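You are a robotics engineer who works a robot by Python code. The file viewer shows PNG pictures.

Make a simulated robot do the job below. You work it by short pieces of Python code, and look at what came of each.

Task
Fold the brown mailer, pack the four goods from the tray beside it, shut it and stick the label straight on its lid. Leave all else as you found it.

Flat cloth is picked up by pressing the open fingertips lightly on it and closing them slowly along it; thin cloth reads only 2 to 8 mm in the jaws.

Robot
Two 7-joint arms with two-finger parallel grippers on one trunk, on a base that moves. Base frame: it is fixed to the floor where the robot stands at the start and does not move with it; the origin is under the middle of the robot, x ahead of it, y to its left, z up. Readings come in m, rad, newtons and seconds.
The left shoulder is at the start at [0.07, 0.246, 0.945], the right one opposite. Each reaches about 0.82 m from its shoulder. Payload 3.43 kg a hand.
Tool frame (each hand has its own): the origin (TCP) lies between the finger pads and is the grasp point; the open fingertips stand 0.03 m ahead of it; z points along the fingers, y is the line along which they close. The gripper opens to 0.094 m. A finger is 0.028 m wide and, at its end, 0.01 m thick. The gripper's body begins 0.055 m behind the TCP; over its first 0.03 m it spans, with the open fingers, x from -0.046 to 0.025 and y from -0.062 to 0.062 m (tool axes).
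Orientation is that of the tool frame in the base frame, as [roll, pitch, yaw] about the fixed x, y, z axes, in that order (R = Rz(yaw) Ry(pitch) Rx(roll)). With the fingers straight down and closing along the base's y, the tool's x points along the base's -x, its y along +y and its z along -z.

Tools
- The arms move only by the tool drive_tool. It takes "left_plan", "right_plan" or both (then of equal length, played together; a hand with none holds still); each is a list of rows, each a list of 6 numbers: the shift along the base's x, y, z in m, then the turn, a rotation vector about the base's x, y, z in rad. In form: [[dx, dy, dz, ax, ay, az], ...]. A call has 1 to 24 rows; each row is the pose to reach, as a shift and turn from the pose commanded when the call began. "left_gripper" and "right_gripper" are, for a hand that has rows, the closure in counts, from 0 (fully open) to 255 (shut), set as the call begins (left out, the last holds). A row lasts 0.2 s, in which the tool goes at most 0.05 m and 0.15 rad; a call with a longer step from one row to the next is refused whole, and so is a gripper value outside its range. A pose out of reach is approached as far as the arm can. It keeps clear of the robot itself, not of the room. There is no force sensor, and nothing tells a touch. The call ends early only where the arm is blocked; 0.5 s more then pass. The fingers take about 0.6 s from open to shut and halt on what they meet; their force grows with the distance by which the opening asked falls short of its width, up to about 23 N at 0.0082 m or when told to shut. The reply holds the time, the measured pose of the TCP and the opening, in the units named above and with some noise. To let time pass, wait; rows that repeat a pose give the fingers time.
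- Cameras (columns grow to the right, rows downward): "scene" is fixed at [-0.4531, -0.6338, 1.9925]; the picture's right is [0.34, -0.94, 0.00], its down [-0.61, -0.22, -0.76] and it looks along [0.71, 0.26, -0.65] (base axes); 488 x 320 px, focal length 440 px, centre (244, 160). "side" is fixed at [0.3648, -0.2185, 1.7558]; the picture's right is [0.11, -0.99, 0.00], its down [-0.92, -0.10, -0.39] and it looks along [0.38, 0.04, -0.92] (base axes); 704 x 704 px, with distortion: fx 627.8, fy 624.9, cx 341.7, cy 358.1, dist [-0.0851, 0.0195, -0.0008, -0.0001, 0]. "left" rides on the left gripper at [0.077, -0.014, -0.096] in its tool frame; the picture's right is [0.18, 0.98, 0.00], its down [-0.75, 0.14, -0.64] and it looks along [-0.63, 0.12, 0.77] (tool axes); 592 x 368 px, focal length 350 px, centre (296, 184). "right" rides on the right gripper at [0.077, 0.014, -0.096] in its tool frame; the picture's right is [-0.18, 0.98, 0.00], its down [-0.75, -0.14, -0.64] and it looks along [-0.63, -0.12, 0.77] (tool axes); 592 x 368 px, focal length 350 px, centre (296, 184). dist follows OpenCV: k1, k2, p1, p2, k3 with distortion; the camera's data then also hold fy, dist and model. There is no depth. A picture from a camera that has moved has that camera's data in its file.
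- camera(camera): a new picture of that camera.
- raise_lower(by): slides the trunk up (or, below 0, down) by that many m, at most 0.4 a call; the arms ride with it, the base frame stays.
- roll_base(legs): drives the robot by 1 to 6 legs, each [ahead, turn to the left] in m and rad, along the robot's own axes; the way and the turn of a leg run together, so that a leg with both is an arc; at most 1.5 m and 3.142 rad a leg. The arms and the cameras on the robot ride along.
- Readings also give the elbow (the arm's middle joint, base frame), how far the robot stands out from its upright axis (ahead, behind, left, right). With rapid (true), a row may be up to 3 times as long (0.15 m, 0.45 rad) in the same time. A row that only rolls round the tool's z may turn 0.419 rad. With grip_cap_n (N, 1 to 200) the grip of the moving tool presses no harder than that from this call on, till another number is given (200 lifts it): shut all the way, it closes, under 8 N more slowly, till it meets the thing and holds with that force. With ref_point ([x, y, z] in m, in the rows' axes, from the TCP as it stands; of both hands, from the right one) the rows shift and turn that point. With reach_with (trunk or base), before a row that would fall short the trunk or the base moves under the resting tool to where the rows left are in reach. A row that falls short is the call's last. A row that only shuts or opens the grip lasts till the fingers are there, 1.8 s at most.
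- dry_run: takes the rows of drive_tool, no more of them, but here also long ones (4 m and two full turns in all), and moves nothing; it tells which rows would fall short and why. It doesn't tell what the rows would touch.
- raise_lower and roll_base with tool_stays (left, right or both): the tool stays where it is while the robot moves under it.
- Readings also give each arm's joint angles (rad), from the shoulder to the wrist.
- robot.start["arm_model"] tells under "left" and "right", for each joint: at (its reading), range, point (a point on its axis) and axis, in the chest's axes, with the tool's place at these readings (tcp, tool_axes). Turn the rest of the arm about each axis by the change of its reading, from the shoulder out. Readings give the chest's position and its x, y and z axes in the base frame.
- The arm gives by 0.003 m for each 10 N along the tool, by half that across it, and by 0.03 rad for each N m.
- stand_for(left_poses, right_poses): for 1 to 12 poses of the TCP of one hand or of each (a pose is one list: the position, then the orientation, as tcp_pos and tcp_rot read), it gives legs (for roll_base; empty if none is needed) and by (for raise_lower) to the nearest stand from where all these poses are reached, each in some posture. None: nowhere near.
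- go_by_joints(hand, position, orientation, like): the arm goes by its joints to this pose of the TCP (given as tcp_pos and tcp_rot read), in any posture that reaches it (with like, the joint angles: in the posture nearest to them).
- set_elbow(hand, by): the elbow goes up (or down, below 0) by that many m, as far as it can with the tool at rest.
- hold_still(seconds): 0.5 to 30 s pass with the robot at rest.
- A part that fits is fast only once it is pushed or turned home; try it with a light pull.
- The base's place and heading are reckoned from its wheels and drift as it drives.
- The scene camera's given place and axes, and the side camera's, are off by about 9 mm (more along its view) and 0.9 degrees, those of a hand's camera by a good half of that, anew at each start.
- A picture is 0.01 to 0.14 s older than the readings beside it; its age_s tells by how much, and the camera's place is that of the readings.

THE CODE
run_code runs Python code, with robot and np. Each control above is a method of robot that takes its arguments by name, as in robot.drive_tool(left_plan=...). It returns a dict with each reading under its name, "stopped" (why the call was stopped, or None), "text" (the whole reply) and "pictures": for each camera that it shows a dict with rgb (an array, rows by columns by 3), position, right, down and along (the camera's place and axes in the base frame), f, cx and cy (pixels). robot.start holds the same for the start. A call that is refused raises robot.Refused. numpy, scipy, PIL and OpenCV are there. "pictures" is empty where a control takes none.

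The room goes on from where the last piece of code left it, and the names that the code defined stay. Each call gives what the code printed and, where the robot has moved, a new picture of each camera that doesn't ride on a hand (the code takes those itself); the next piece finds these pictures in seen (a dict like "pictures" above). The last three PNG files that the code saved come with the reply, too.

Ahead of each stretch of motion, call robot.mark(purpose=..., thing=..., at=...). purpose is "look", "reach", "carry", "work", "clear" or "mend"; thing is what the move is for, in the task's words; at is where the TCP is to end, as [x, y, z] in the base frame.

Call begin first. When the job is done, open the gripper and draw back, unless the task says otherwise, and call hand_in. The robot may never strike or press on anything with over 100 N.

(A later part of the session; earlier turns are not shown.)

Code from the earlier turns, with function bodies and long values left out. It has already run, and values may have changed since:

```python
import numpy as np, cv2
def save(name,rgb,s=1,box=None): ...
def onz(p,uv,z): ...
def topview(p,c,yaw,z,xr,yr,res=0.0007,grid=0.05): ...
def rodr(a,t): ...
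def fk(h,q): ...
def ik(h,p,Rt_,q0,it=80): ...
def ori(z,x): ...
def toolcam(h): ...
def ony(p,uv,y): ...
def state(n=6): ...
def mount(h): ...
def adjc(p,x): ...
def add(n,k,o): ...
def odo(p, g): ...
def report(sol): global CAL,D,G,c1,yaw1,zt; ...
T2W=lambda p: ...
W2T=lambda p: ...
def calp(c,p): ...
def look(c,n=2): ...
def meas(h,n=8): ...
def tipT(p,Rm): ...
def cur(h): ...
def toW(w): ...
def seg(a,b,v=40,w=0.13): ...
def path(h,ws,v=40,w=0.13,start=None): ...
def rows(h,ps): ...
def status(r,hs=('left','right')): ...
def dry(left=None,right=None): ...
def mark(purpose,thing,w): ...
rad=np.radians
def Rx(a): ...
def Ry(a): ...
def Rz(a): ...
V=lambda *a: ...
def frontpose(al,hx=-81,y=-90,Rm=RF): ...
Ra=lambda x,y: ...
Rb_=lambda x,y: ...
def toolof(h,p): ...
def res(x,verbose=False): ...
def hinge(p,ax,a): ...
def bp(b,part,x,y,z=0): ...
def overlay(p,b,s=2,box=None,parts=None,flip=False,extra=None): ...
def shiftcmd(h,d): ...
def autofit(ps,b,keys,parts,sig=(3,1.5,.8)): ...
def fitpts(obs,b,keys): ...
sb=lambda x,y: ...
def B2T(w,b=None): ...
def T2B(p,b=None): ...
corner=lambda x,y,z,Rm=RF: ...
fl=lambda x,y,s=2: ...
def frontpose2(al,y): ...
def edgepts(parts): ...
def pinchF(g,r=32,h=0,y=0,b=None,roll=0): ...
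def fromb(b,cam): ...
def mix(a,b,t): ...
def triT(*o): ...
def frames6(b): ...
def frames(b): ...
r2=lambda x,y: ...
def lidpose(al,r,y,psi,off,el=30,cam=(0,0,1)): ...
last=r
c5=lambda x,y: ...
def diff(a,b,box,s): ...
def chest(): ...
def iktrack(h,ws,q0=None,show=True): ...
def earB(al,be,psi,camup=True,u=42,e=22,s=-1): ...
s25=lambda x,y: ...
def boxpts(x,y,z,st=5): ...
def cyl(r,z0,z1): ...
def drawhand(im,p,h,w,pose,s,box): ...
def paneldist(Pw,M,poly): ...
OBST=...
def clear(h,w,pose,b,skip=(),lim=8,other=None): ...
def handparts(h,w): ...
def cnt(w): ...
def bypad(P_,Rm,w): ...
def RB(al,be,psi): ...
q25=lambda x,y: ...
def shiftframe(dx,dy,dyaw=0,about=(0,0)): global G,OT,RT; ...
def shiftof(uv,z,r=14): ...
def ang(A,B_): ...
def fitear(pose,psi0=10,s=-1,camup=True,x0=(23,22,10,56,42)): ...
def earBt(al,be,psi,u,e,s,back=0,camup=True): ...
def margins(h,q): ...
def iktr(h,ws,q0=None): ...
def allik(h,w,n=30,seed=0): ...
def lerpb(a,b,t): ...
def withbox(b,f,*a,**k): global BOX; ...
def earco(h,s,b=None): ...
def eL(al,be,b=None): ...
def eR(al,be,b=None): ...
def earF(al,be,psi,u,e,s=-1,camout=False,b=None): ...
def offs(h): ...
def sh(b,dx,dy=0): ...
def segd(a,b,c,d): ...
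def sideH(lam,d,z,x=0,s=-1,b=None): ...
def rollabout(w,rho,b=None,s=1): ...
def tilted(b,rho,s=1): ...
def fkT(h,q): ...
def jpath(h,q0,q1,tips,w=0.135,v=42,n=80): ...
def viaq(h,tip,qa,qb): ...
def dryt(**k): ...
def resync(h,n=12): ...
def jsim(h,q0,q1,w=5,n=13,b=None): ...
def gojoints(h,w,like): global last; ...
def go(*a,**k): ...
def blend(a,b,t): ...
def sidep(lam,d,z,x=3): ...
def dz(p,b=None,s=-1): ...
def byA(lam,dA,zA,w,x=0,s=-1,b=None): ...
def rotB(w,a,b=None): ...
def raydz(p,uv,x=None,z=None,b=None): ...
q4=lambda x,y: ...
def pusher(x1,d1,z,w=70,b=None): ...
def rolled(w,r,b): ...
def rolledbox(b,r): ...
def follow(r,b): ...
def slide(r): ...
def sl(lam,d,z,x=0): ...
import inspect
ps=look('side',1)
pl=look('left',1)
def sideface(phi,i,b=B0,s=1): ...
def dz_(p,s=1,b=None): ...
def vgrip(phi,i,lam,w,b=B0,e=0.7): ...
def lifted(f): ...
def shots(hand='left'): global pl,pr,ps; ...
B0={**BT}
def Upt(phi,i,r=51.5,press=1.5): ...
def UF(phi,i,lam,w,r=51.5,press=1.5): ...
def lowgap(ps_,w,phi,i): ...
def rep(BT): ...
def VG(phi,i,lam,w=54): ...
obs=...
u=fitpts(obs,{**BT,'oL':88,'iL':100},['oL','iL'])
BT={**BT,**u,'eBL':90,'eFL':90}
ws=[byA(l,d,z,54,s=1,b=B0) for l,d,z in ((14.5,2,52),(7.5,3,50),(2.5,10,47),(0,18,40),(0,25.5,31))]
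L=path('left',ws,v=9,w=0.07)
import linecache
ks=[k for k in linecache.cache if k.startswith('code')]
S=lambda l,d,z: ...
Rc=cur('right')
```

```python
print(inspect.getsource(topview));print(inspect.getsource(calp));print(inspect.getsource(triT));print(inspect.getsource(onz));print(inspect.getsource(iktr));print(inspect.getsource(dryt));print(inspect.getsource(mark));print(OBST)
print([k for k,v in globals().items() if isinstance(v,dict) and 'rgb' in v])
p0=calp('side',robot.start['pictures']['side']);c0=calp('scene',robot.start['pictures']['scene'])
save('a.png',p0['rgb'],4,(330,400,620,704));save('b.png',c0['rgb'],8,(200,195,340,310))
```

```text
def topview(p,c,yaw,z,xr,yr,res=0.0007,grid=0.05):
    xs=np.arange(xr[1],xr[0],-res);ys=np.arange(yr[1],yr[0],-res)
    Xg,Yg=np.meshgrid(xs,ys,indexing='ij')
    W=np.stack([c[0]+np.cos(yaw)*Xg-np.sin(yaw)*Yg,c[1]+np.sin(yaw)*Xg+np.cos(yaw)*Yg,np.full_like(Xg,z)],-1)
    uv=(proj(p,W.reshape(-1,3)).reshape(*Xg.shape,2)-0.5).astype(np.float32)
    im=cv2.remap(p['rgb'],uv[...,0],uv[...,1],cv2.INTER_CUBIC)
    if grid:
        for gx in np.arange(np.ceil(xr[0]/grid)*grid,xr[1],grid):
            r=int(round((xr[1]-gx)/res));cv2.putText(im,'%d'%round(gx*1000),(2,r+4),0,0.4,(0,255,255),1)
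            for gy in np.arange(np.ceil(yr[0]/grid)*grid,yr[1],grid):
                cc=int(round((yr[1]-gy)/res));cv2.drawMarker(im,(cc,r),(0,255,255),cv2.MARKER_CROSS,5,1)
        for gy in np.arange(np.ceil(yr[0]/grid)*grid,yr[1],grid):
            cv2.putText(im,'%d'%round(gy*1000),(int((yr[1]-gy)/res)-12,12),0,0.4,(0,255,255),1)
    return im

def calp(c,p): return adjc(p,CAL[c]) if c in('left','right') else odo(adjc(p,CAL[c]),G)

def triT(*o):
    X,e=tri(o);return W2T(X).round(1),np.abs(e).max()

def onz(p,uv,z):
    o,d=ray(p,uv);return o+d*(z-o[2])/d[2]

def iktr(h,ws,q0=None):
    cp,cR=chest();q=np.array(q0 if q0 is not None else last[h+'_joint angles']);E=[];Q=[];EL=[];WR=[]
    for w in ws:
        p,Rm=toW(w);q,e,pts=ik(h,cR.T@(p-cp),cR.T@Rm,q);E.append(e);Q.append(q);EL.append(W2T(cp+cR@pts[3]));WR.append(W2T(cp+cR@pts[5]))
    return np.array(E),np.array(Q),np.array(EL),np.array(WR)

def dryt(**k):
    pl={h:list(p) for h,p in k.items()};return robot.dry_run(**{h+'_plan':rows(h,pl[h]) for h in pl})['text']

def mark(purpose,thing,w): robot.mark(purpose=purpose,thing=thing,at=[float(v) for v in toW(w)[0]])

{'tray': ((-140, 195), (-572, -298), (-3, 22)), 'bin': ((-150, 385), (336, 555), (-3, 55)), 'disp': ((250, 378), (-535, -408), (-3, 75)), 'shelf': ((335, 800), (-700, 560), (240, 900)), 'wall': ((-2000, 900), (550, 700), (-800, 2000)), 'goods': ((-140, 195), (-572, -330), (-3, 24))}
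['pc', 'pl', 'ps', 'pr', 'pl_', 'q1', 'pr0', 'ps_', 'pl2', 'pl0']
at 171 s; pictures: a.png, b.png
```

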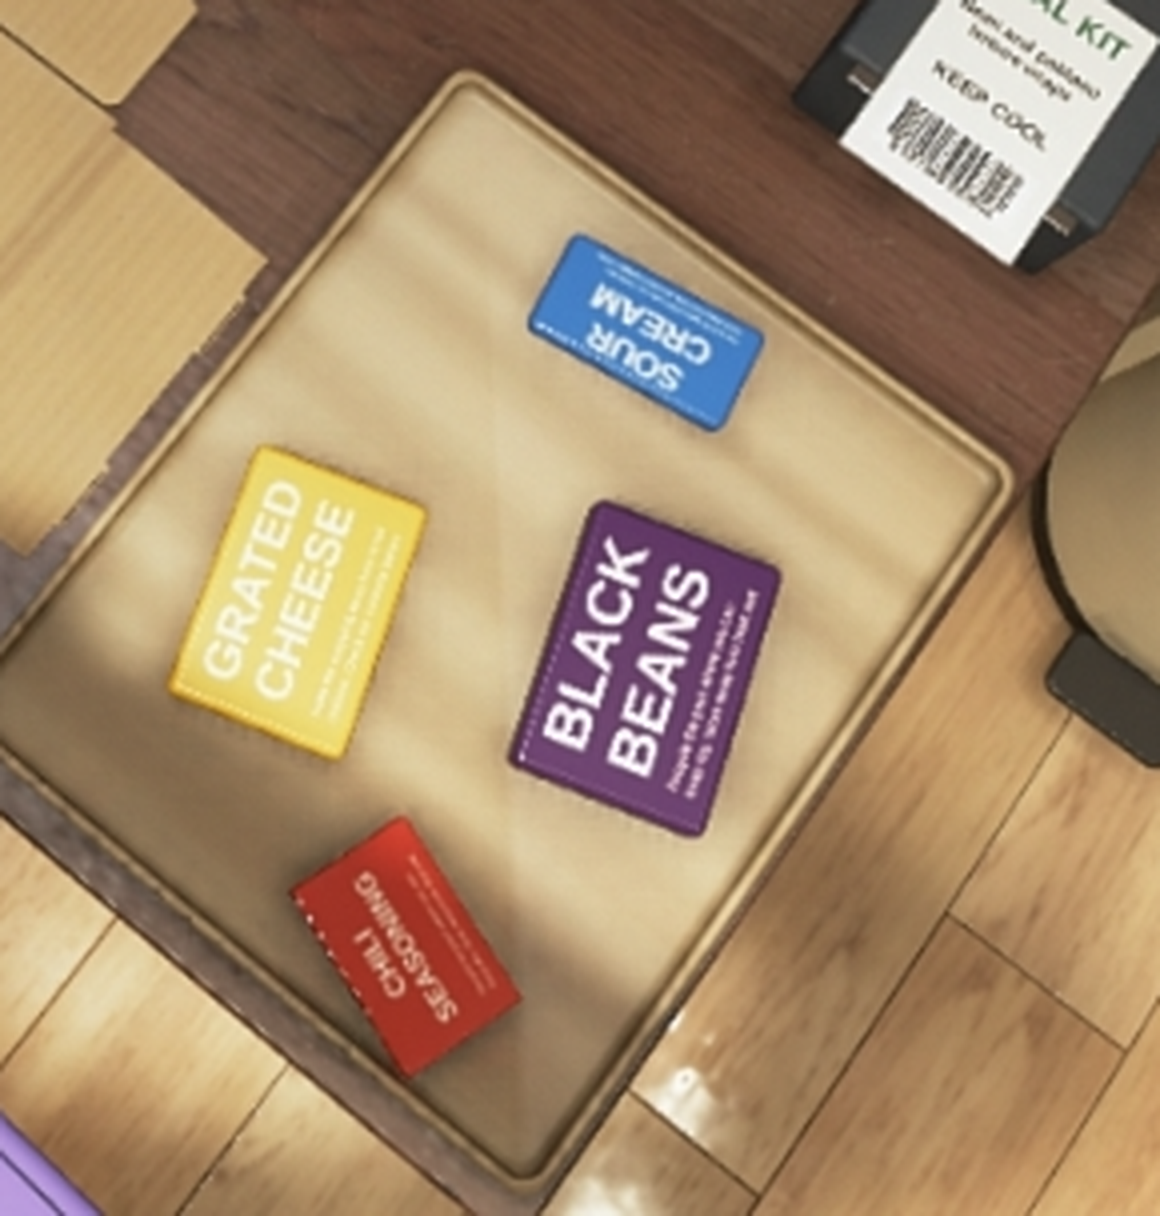

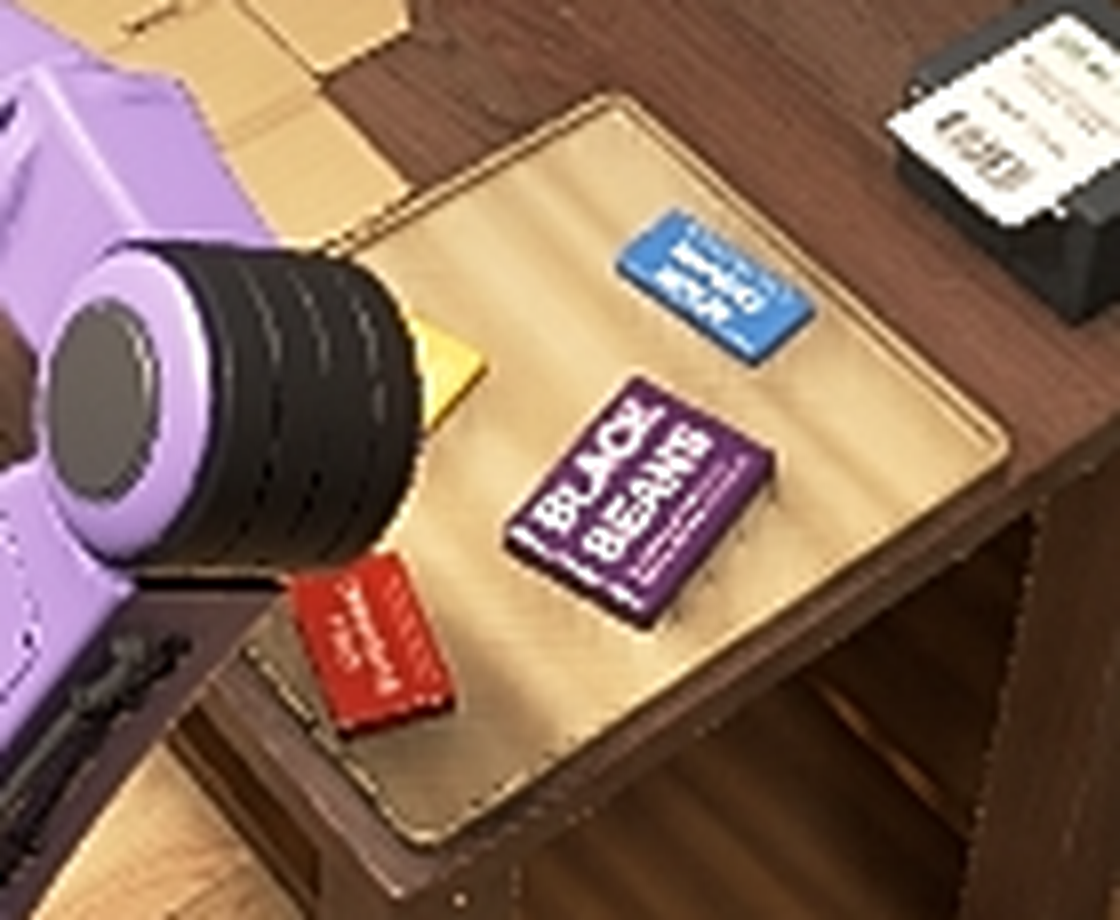

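```python
s4=lambda x,y:(x/4+330,y/4+400)
def onzT(p,uv,z): return W2T(onz(p,uv,T2W(V(0,0,z))[2]))
def rect(C):
    C=np.array(C);c=C.mean(0);a=(C[1]-C[0]+C[2]-C[3])/2;b=(C[3]-C[0]+C[2]-C[1])/2
    if np.linalg.norm(a)<np.linalg.norm(b): a,b=b,a
    t1=np.degrees(np.arctan2(a[1],a[0]));t2=np.degrees(np.arctan2(b[1],b[0]))+90
    f=lambda t:(t+90)%180-90
    return c.round(1),round(np.linalg.norm(a),1),round(np.linalg.norm(b),1),round(f(t1),1),round(f(t2),1)
GD={}
for n,z,C in (('cheese',14,[(259,442),(429,509),(340,762),(167,692)]),('beans',17,[(596,496),(784,569),(701,841),(507,767)]),('cream',10,[(577,231),(768,335),(718,436),(524,329)]),('chili',12,[(400,814),(522,997),(411,1080),(289,891)])):
    GD[n]=rect([onzT(p0,s4(*u),z) for u in C]);print(n,GD[n])
pr=look('right',1)
print(triT((p0,s4(429,509)),(pr,r2(328,1148-736))),triT((p0,s4(340,762)),(pr,r2(130,1249-736))))
def topg(x,y,z,yaw): return (V(x,y,z),Rz(yaw)@ori((0,0,-1),(-1,0,0)))
qs=np.array(last['right_joint angles'])
for n,w_ in (('beans',topg(38,-493,3,17)),('cheese',topg(-22,-373,3,17)),('cream',topg(143,-420,3,-80)),('cream',topg(143,-420,3,100)),('chili',topg(-98,-480,3,72)),('chili',topg(-98,-480,3,-108)),('box0',topg(-5,-90,3,0)),('box90',topg(-5,-90,23,90)),('box-90',topg(-5,-90,23,-90))):
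    P=path('right',[w_],v=60,w=0.2);E,Q,EL,WR=iktr('right',P,qs);print(n,E.max().round(1),Q[-1].round(2),EL[-1].round(0))
print([(j['range']) for j in robot.start['arm_model']['right']['joints']] if 'joints' in robot.start['arm_model']['right'] else robot.start['arm_model']['right'])
```

```text
cheese (array([ -24.3, -378.5,   14. ]), np.float64(100.2), np.float64(69.0), np.float64(17.4), np.float64(17.4))
beans (array([  37.7, -495.3,   17. ]), np.float64(106.5), np.float64(75.3), np.float64(17.0), np.float64(17.6))
cream (array([ 144.5, -423.2,   10. ]), np.float64(84.7), np.float64(46.3), np.float64(-81.1), np.float64(-81.9))
chili (array([ -97.8, -483.3,   12. ]), np.float64(76.5), np.float64(49.6), np.float64(72.1), np.float64(72.3))
(array([  60.2, -387.9,  -60.1]), np.float64(19.3)) (array([ -26.6, -395.6,   35.3]), np.float64(124.5))
beans 0.0 [ 2.2   1.03  0.8   1.45 -0.72 -1.7   0.49] [-289. -555.  264.]
cheese 0.0 [ 2.33  1.02  0.77  1.87 -0.76 -1.63  0.85] [-299. -553.  283.]
cream 0.0 [ 2.03  0.47  0.59  0.88 -0.28 -1.6   1.97] [-188. -433.  279.]
cream 0.0 [ 1.79  0.63  1.24  0.88 -0.72 -1.86 -0.94] [-190. -464.  228.]
chili 0.0 [ 2.45  1.57  0.81  2.04 -0.82 -2.07 -0.08] [-406. -607.  185.]
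chili 0.0 [ 2.96  1.49  0.26  2.02 -0.81 -1.97  2.99] [-401. -605.  208.]
box0 0.0 [ 2.15  0.21  0.97  1.54 -0.54 -1.42  1.45] [-187. -353.  327.]
box90 0.0 [ 1.96  0.32  1.27  1.53 -0.67 -1.71  0.09] [-170. -380.  281.]
box-90 0.0 [ 2.4   0.02  0.69  1.53 -0.18 -1.26  2.74] [-225. -303.  381.]
{'at': [2.96008, 0.55624, 0.74997, 2.204, -0.1295, -1.48318, 1.3919], 'range': [[-1.15192, 2.96706], [-0.40143, 2.56563], [-2.56563, 2.56563], [0.03491, 2.51327], [-2.86234, 2.86234], [-2.86234, 2.86234], [-3.00197, 3.00197]], 'point': [[0.0699, -0.1771, 0.0001], [0.0699, -0.2463, 0.0001], [0.0832, -0.2921, 0.0726], [0.1375, -0.382, 0.2485], [0.213, -0.3011, 0.2386], [0.3362, -0.1239, 0.1669], [0.3362, -0.1239, 0.1119]], 'axis': [[0.0, -1.0, 0.0], [0.9836, 0.0, -0.1804], [0.1532, -0.528, 0.8353], [-0.6008, 0.6214, 0.503], [0.5418, 0.7791, -0.3153], [0.8526, -0.1531, -0.4996], [0.0007, 0.0001, -1.0]], 'slides': [False, False, False, False, False, False, False], 'tcp': [0.3363, -0.1238, -0.0231], 'tool_axes': [[-1.0, -0.0011, -0.0007], [-0.0011, 1.0, 0.0001], [0.0007, 0.0001, -1.0]]}
at 171 s; pictures: none, as the robot has not moved
```

```python
print(triT((p0,s4(259,442)),(pr,r2(328,1148-736))),triT((p0,s4(429,509)),(pr,r2(130,1249-736))))
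BOX={**B0,'oL':90,'iL':180,'eBL':90,'eFL':90,'x':-16.8,'y':-132.2,'yaw':0}
def wingp(s,b,xl=264,rho=45,tau=15,back=0):
    k='wL' if s>0 else 'wR';M=frames(b)[k];z=M[:3,:3]@V(-np.cos(rad(tau)),-s*np.sin(rad(tau)),0);x=M[:3,:3]@V(-np.sin(rad(tau)),s*np.cos(rad(tau)),0)
    return ((M@[xl,s*(115.5+rho),-1.2,1])[:3]-z*back,ori(z,x))
for h,s,k in(('left',1,'wL'),('right',-1,'wR')):
    sts=[{**BOX,k:a} for a in np.linspace(BOX[k],95,6)]+[{**BOX,k:95,'lid':a,'B':84+a/10} for a in (12,25,37,50)]
    P=[wingp(s,BOX,back=55)]+[wingp(s,b) for b in sts]
    P0=path(h,[P[0]],v=60,w=0.2)
    E,Q,EL,WR=iktr(h,P0+P);print(h,E.max().round(1));print(Q[len(P0)::2].round(2));print(EL[len(P0)::2].round(0).tolist())
    for w_,b in zip(P[1:],sts): print(w_[0].round(0),clear(h,7,w_,b,skip=(k,),lim=12))
```

```text
(array([  14.2, -330.2,    8.7]), np.float64(0.0)) (array([  34.6, -396.2,   14.2]), np.float64(1.4))
left 0.0
[[ 2.11  0.13  1.21  0.51  0.18 -2.45 -0.13]
 [ 2.2   0.35  1.12  1.07 -0.12 -1.91  0.04]
 [ 2.41  0.31  0.94  1.3  -0.19 -1.68  0.66]
 [ 2.53  0.08  0.78  1.25 -0.07 -1.66  1.29]
 [ 2.96  0.11  0.7   1.99 -0.69 -0.88  1.54]
 [ 2.96 -0.    0.81  2.4  -1.69 -1.03  2.8 ]]
[[-184.0, 186.0, 322.0], [-206.0, 250.0, 339.0], [-239.0, 243.0, 382.0], [-256.0, 178.0, 408.0], [-365.0, 189.0, 464.0], [-367.0, 152.0, 464.0]]
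[ 85.  28. 181.] []
[ 70.  26. 182.] []
[ 58.  18. 184.] []
[ 48.   8. 185.] []
[ 42.  -6. 186.] []
[ 41. -21. 186.] []
[ 13. -21. 175.] []
[-11. -21. 158.] []
[-29. -21. 138.] []
[-43. -21. 112.] []
right 0.0
[[ 2.25  0.58  1.2   1.02 -0.07 -2.25  0.16]
 [ 2.26  0.69  1.15  1.31 -0.3  -1.96  0.34]
 [ 2.4   0.65  1.02  1.45 -0.36 -1.83  0.84]
 [ 2.5   0.49  0.89  1.46 -0.33 -1.78  1.33]
 [ 2.79  0.78  0.79  2.19 -1.06 -1.28  1.66]
 [ 2.8   0.62  0.63  2.51 -1.86 -1.24  2.44]]
[[-229.0, -453.0, 335.0], [-242.0, -479.0, 326.0], [-258.0, -471.0, 353.0], [-262.0, -433.0, 384.0], [-340.0, -505.0, 383.0], [-330.0, -471.0, 405.0]]
[  67. -288.  183.] []
[  57. -283.  184.] []
[  50. -275.  185.] []
[  44. -265.  186.] []
[  41. -255.  186.] []
[  41. -244.  186.] []
[  13. -244.  175.] []
[ -11. -244.  158.] []
[ -29. -244.  138.] []
[ -43. -244.  112.] []
at 171 s; pictures: none, as the robot has not moved
```

```python
def chk(h,w,P,b,skip=(),lim=8,other=None):
    for i,w_ in enumerate(P):
        c=clear(h,w,w_,b,skip=skip,lim=lim,other=None if other is None else (other[0],other[1],other[2][min(i,len(other[2])-1)]))
        if c: print(h,i,w_[0].round(0),c)
Lup=[S(0,-3,9.5)]*2+[S(0,-3,35),S(0,-3,65),S(0,-3,95)]
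Rc=cur('right');Rup=[Rc]*2+[topg(-16,-254.5,z,0) for z in (30,62,95)]
preL=wingp(1,BOX,tau=10,back=50)
Lgo=path('left',[blend(Lup[-1],(preL[0]+V(-60,20,10),preL[1]),0.8),(preL[0]+V(-25,8,8),preL[1]),preL],v=42,w=0.145,start=Lup[-1])
gc=topg(-24,-378.5,45,17.4)
Rgo=path('right',[topg(-20,-290,104,5),topg(-23,-345,85,13),gc],v=40,w=0.14,start=Rup[-1])
print(len(Lgo),len(Rgo))
chk('left',34,Lup[2:]+Lgo,BOX,lim=10);chk('right',88,Rgo,BOX,lim=10);chk('right',34,Rup[2:],BOX,lim=10)
print(dryt(left=Lup+Lgo))
print(dryt(right=Rup+Rgo))
```

```text
13 5
every row is in reach
every row is in reach
at 171 s; pictures: scene, side
```

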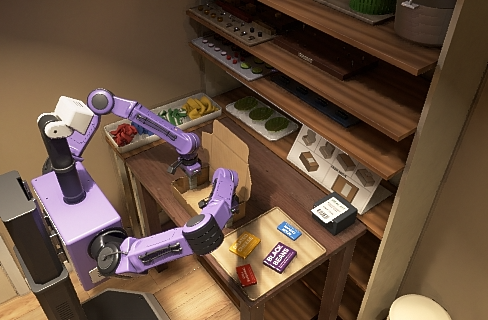

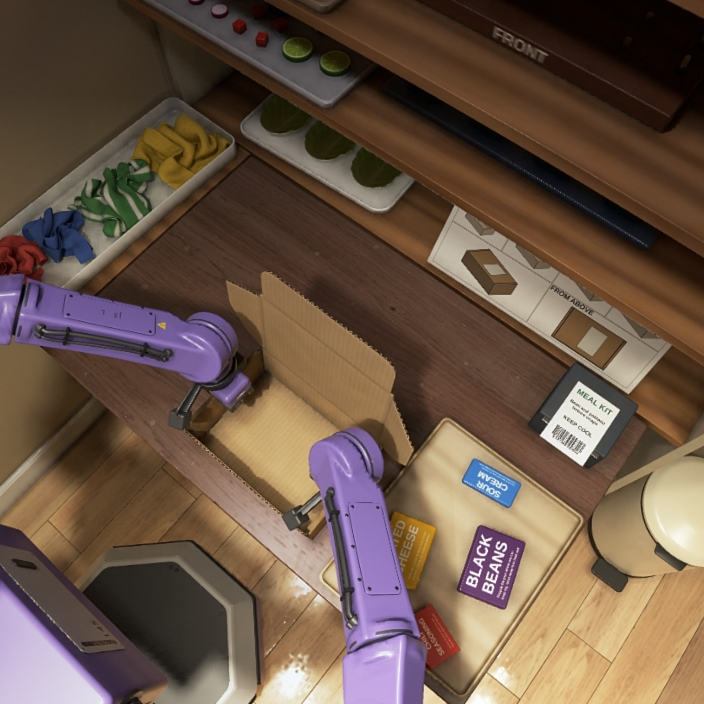

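```python
mark('clear','side walls of the mailer',Lup[-1])
go(left=[S(0,-3,9.5),S(0,-3,12)],right=[Rc,topg(-15.5,-254.5,6,0)],lg=cnt(34),rg=cnt(34))
shots('both')
```

```text
left tip [-16.   -9.9  13.2] off [ 0.8 -0.2  1.2] rot off [ 0.1  0.2 -0.4] w 0.0344 q [2.393, 0.169, 0.723, 1.665, -0.33, -1.243, 1.203] elbow [-223.  207.  379.]
right tip [ -16.8 -255.9    6.3] off [-1.3 -1.4  0.3] rot off [ 0.2 -0.1 -0.1] w 0.0344 q [2.293, 0.695, 0.822, 1.847, -0.67, -1.456, 1.288] elbow [-243. -487.  326.]
t 173.0
at 173 s; pictures: scene, side, a.png, b.png
```

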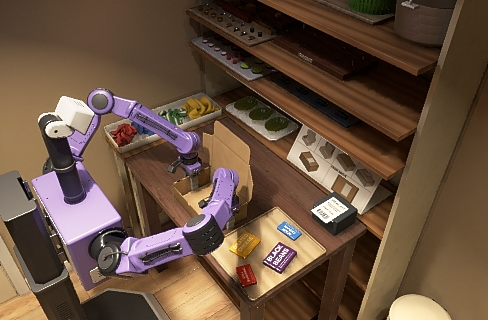

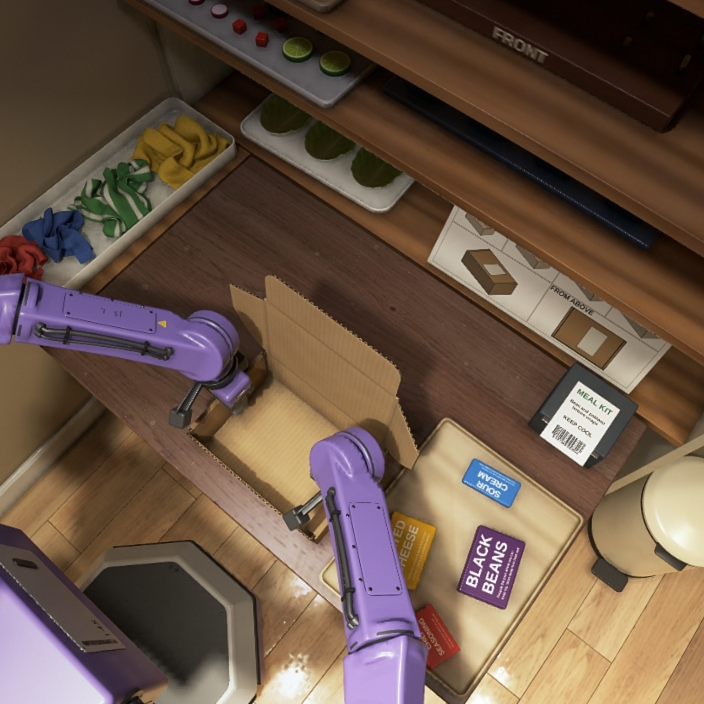

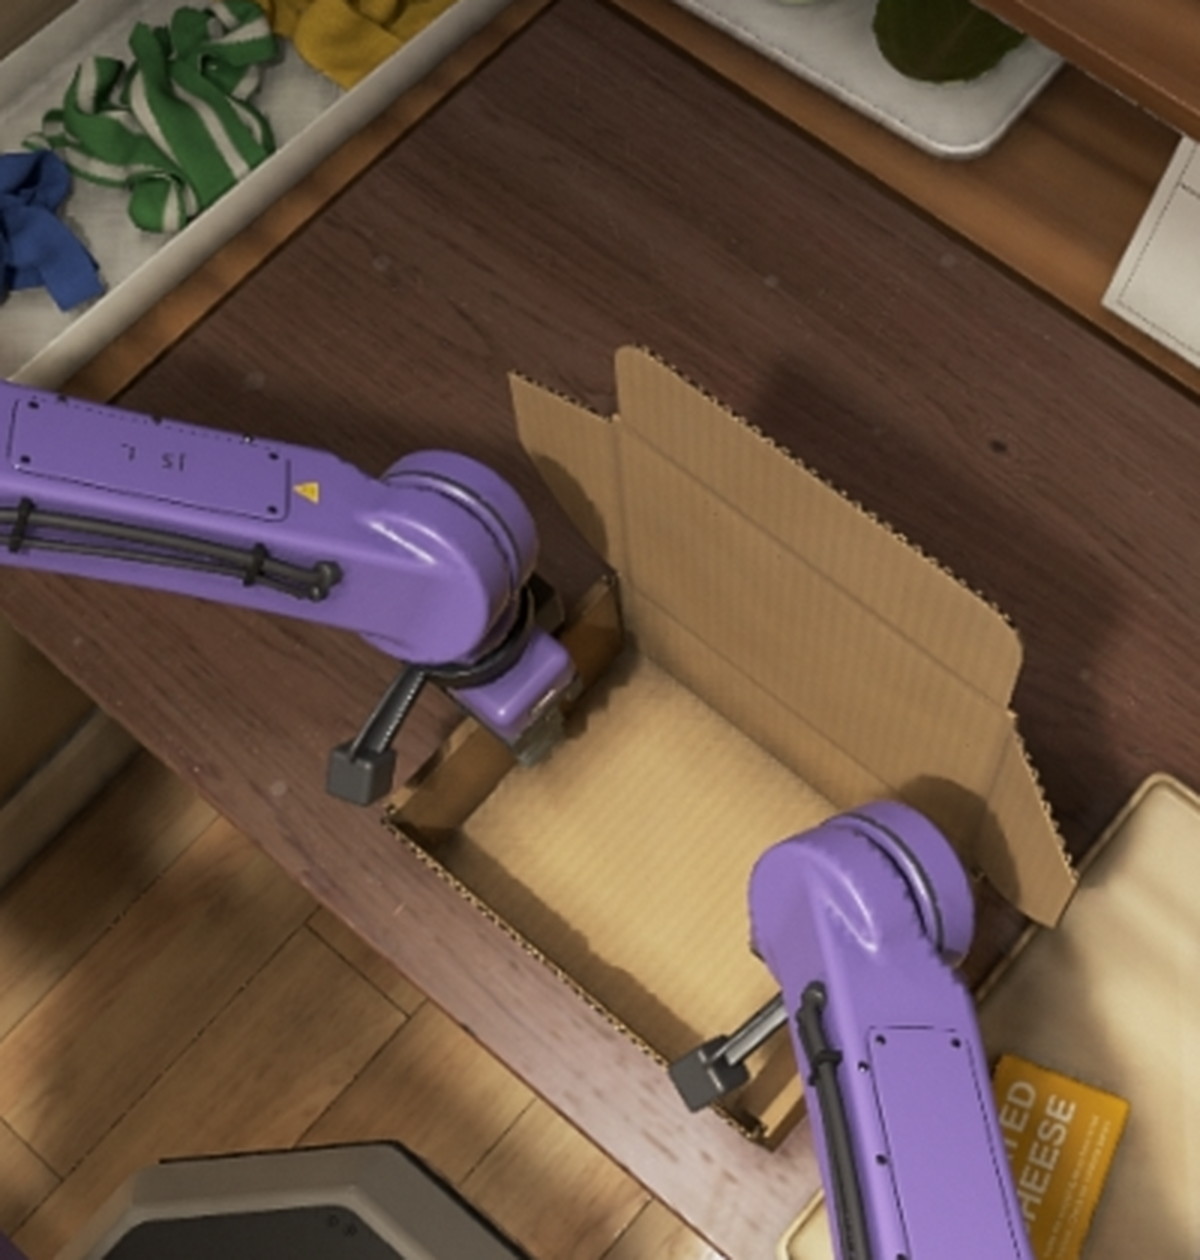

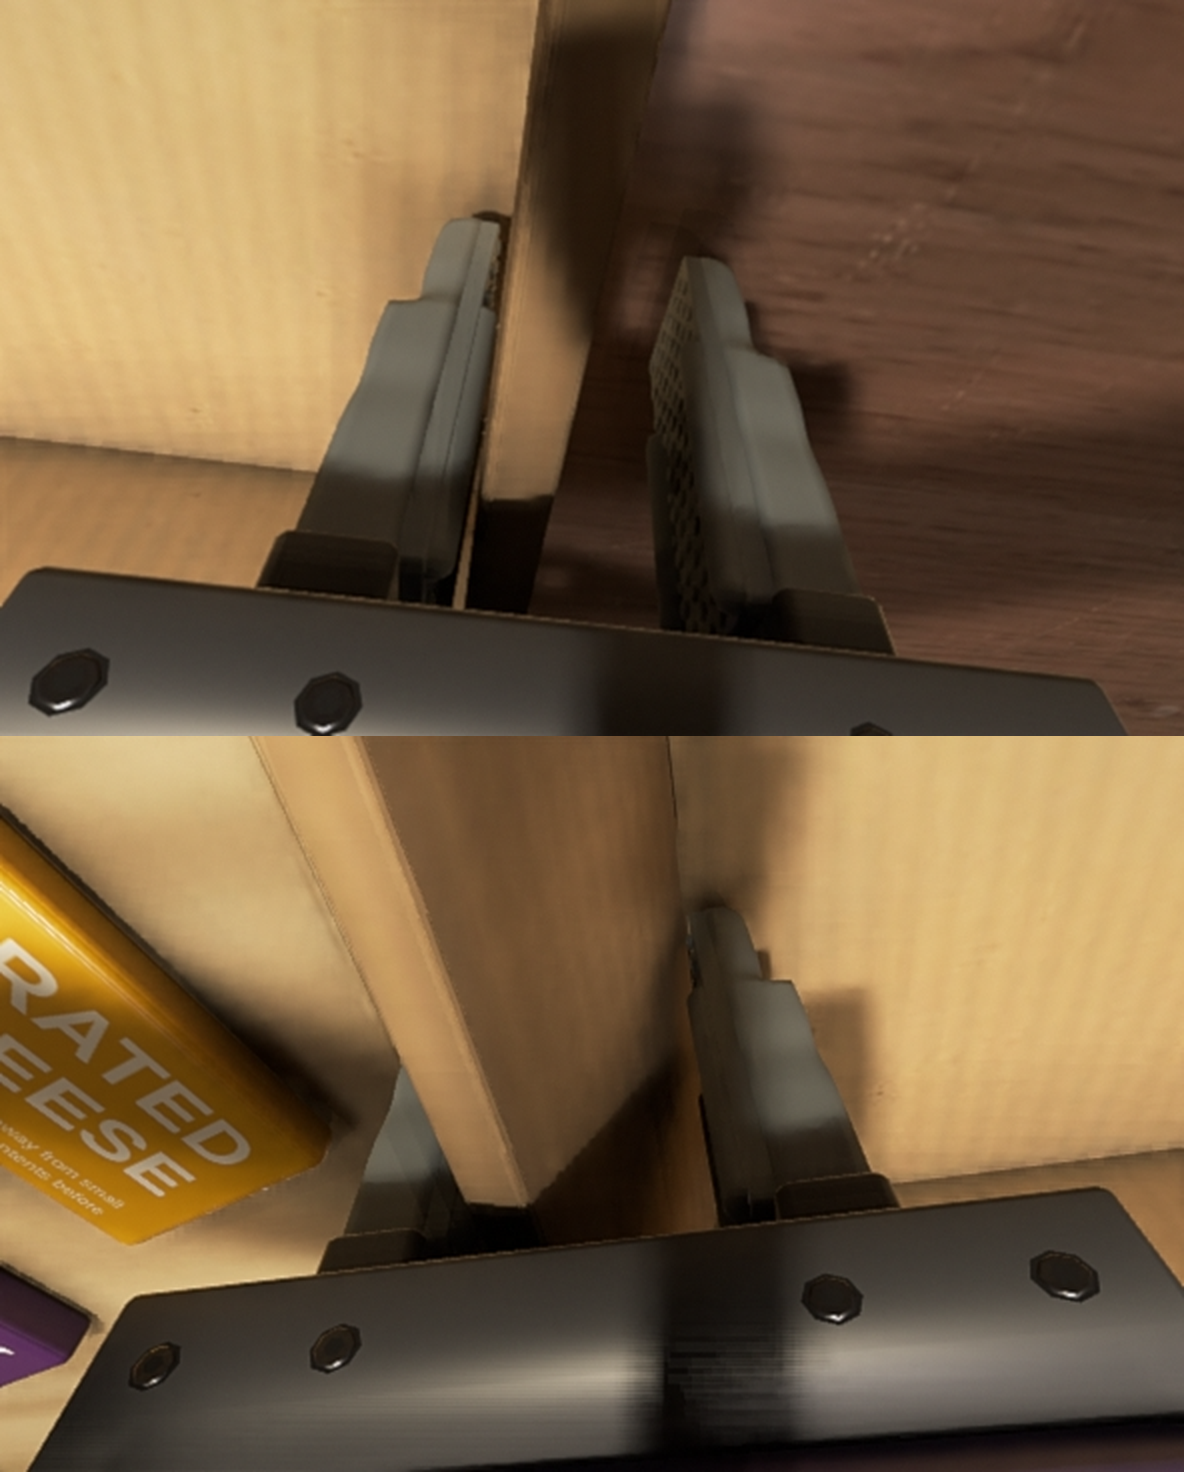

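```python
SR=lambda l,d,z: sideH(l,d,z,s=-1,b=BOX)
print(cur('right')[0],SR(0.5,-3,3.5)[0])
mark('mend','right inner panel of the mailer: tabs into slots',SR(0,-3,3))
Lc=S(0,-3,12)
go(left=[Lc],right=[SR(-2.5,-2.7,8),SR(-5,-2.5,9),SR(-5,-2.5,9),SR(-3,-2.5,9),SR(-1,-3,9),SR(0.5,-3,9)],lg=255,rg=255)
pr0=look('right',1)
def br(p): return np.clip(p['rgb'].astype(float)**0.6*9,0,255).astype(np.uint8)
shots('both')
save('c.png',np.concatenate([br(pl)[0:150,250:350],br(pr)[0:150,250:350]],1),6)
```

```text
[ -15.5 -254.5    6. ] [ -16.8 -254.7    3.5]
left tip [-15.9  -9.7  13.8] off [0.9 0.  1.8] rot off [-0.1  0.5 -0.1] w 0.0132 q [2.393, 0.176, 0.726, 1.663, -0.325, -1.248, 1.199] elbow [-224.  207.  378.]
right tip [ -18.  -254.8    6.7] off [-1.2 -0.1 -2.3] rot off [-0.9  0.  -0.2] w 0.0132 q [2.3, 0.688, 0.826, 1.848, -0.665, -1.475, 1.306] elbow [-244. -484.  321.]
t 174.6
at 175 s; pictures: scene, side, a.png, b.png, c.png
```

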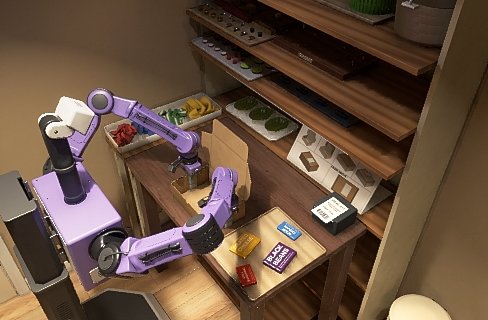

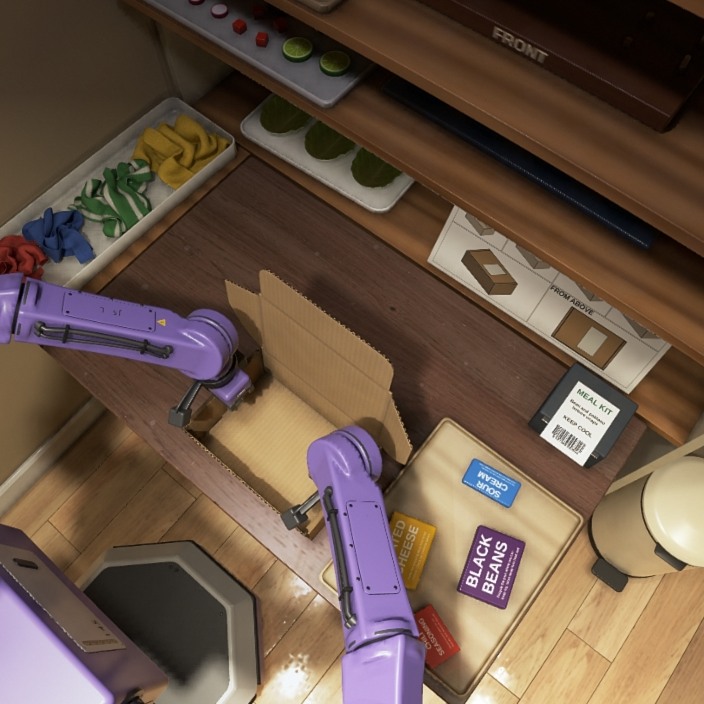

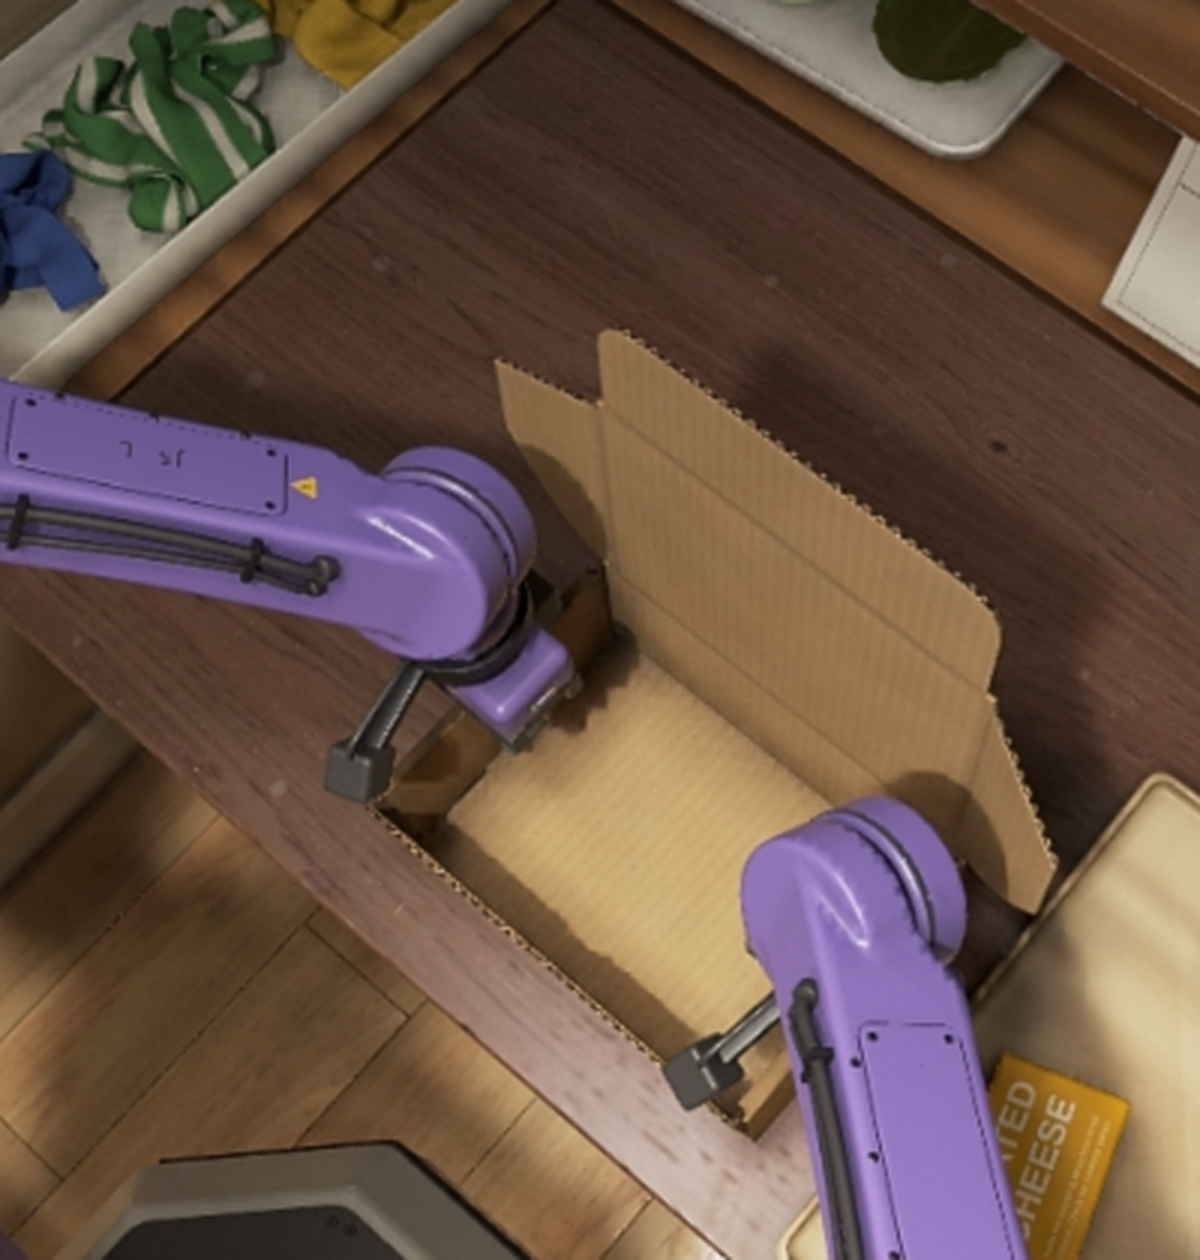

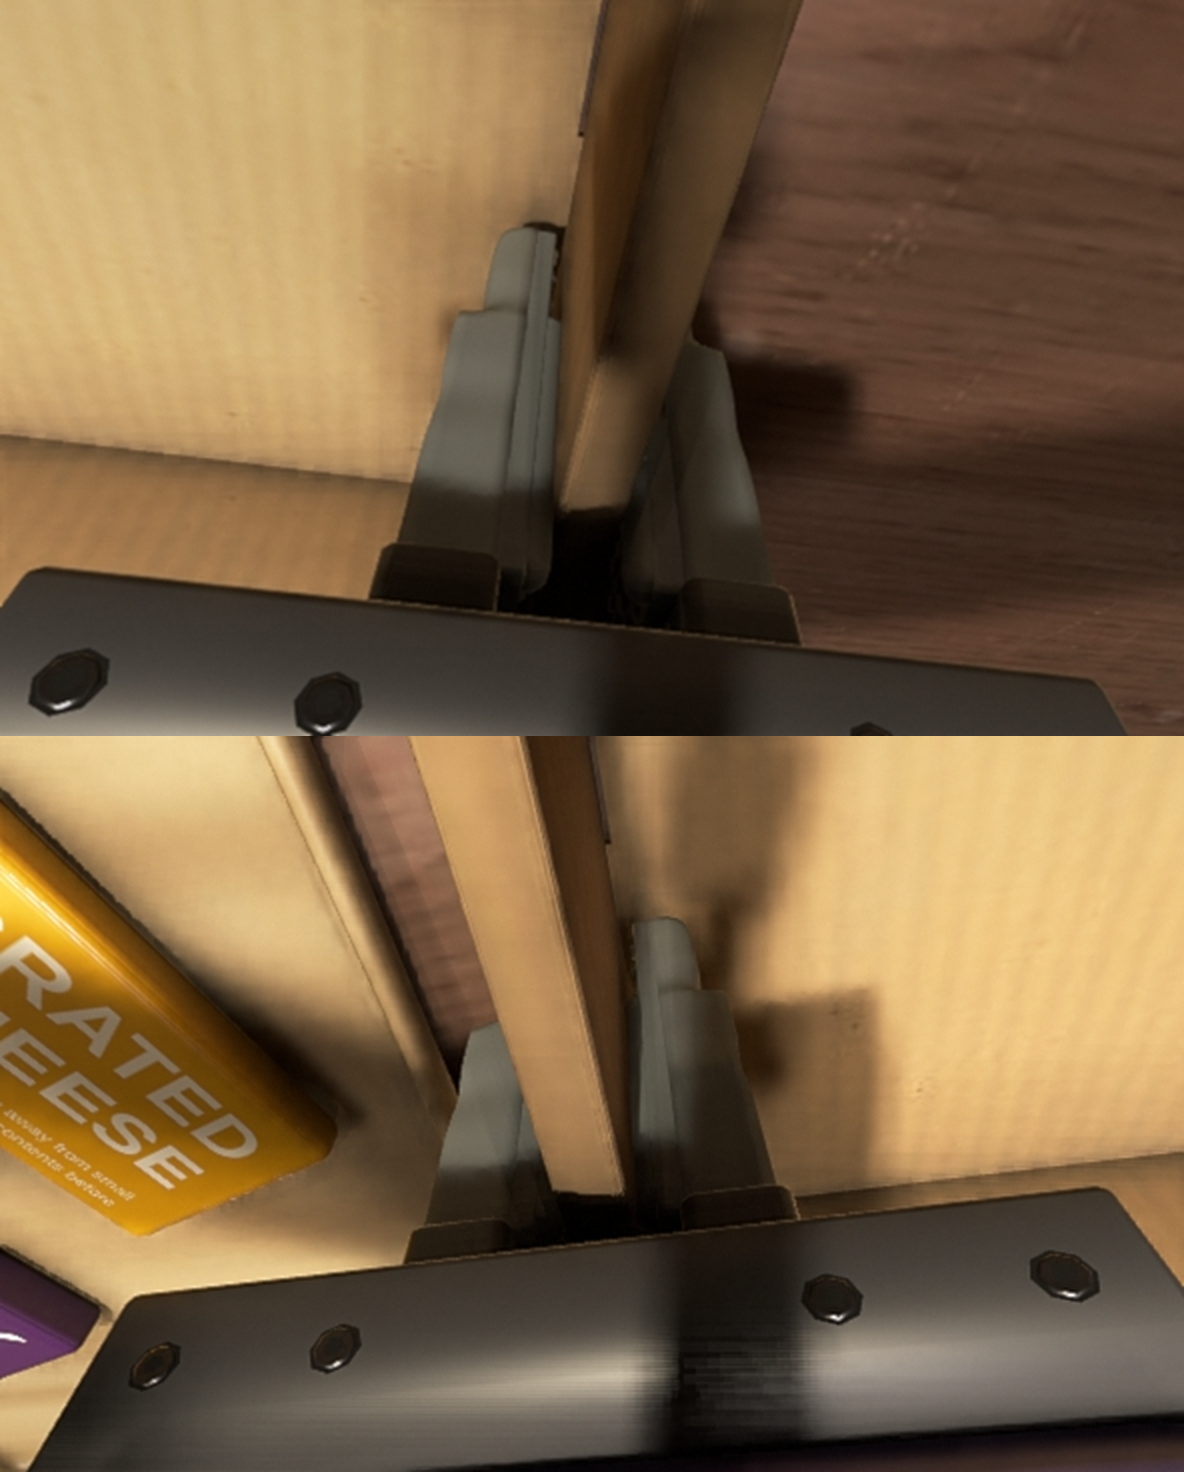

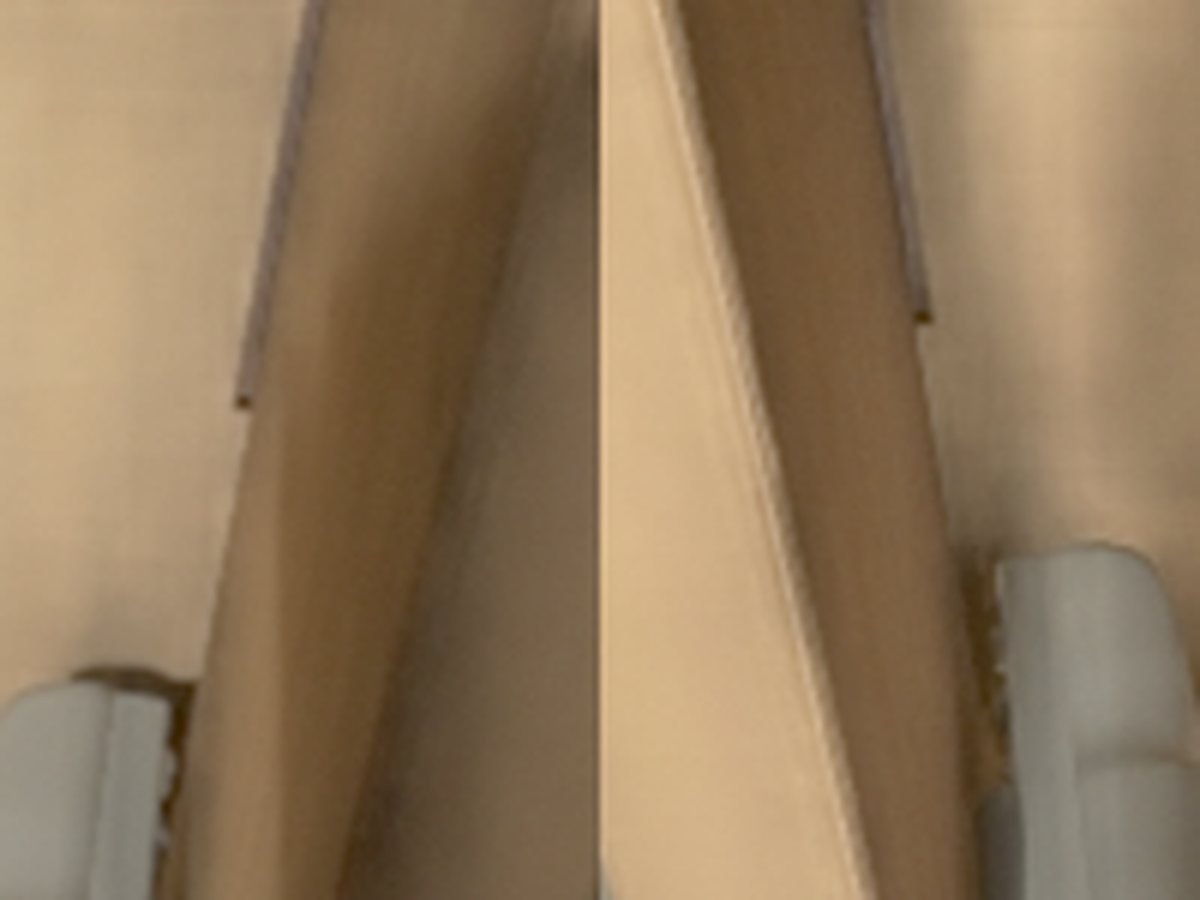

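```python
go(left=[Lc],right=[SR(0.5,-3,3),SR(-0.5,-3,-1),SR(-2,-3,-3.5),SR(-2,-3,-3.5)],rg=255)
pr0=look('right',1)
go(left=[Lc],right=[SR(0,-3,3),SR(0,-3,4)],rg=cnt(22))
shots('right')
save('c.png',np.concatenate([br(pr0)[0:150,250:350],br(pr)[0:150,250:350]],1),6)
```

```text
left tip [-17.1  -9.3  13.2] off [-0.3  0.4  1.2] rot off [ 0.3  0.1 -0.1] w 0.0132 q [2.393, 0.169, 0.721, 1.663, -0.328, -1.246, 1.204] elbow [-224.  210.  378.]
right tip [ -16.3 -255.1    4.2] off [ 0.5 -0.4  7.7] rot off [ 1.4 -0.2 -0.1] w 0.0133 q [2.293, 0.679, 0.82, 1.845, -0.675, -1.459, 1.3] elbow [-241. -480.  324.]
t 175.7
left tip [-16.4 -10.4  12.8] off [ 0.4 -0.7  0.8] rot off [ 0.1  0.1 -0.3] w 0.0132 q [2.395, 0.171, 0.724, 1.665, -0.328, -1.246, 1.203] elbow [-229.  204.  375.]
right tip [ -15.1 -253.3    4.7] off [1.7 1.4 0.7] rot off [ 0.2 -0.2 -0.2] w 0.0222 q [2.299, 0.688, 0.82, 1.848, -0.668, -1.454, 1.29] elbow [-243. -482.  323.]
t 176.8
at 177 s; pictures: scene, side, a.png, b.png, c.png
```

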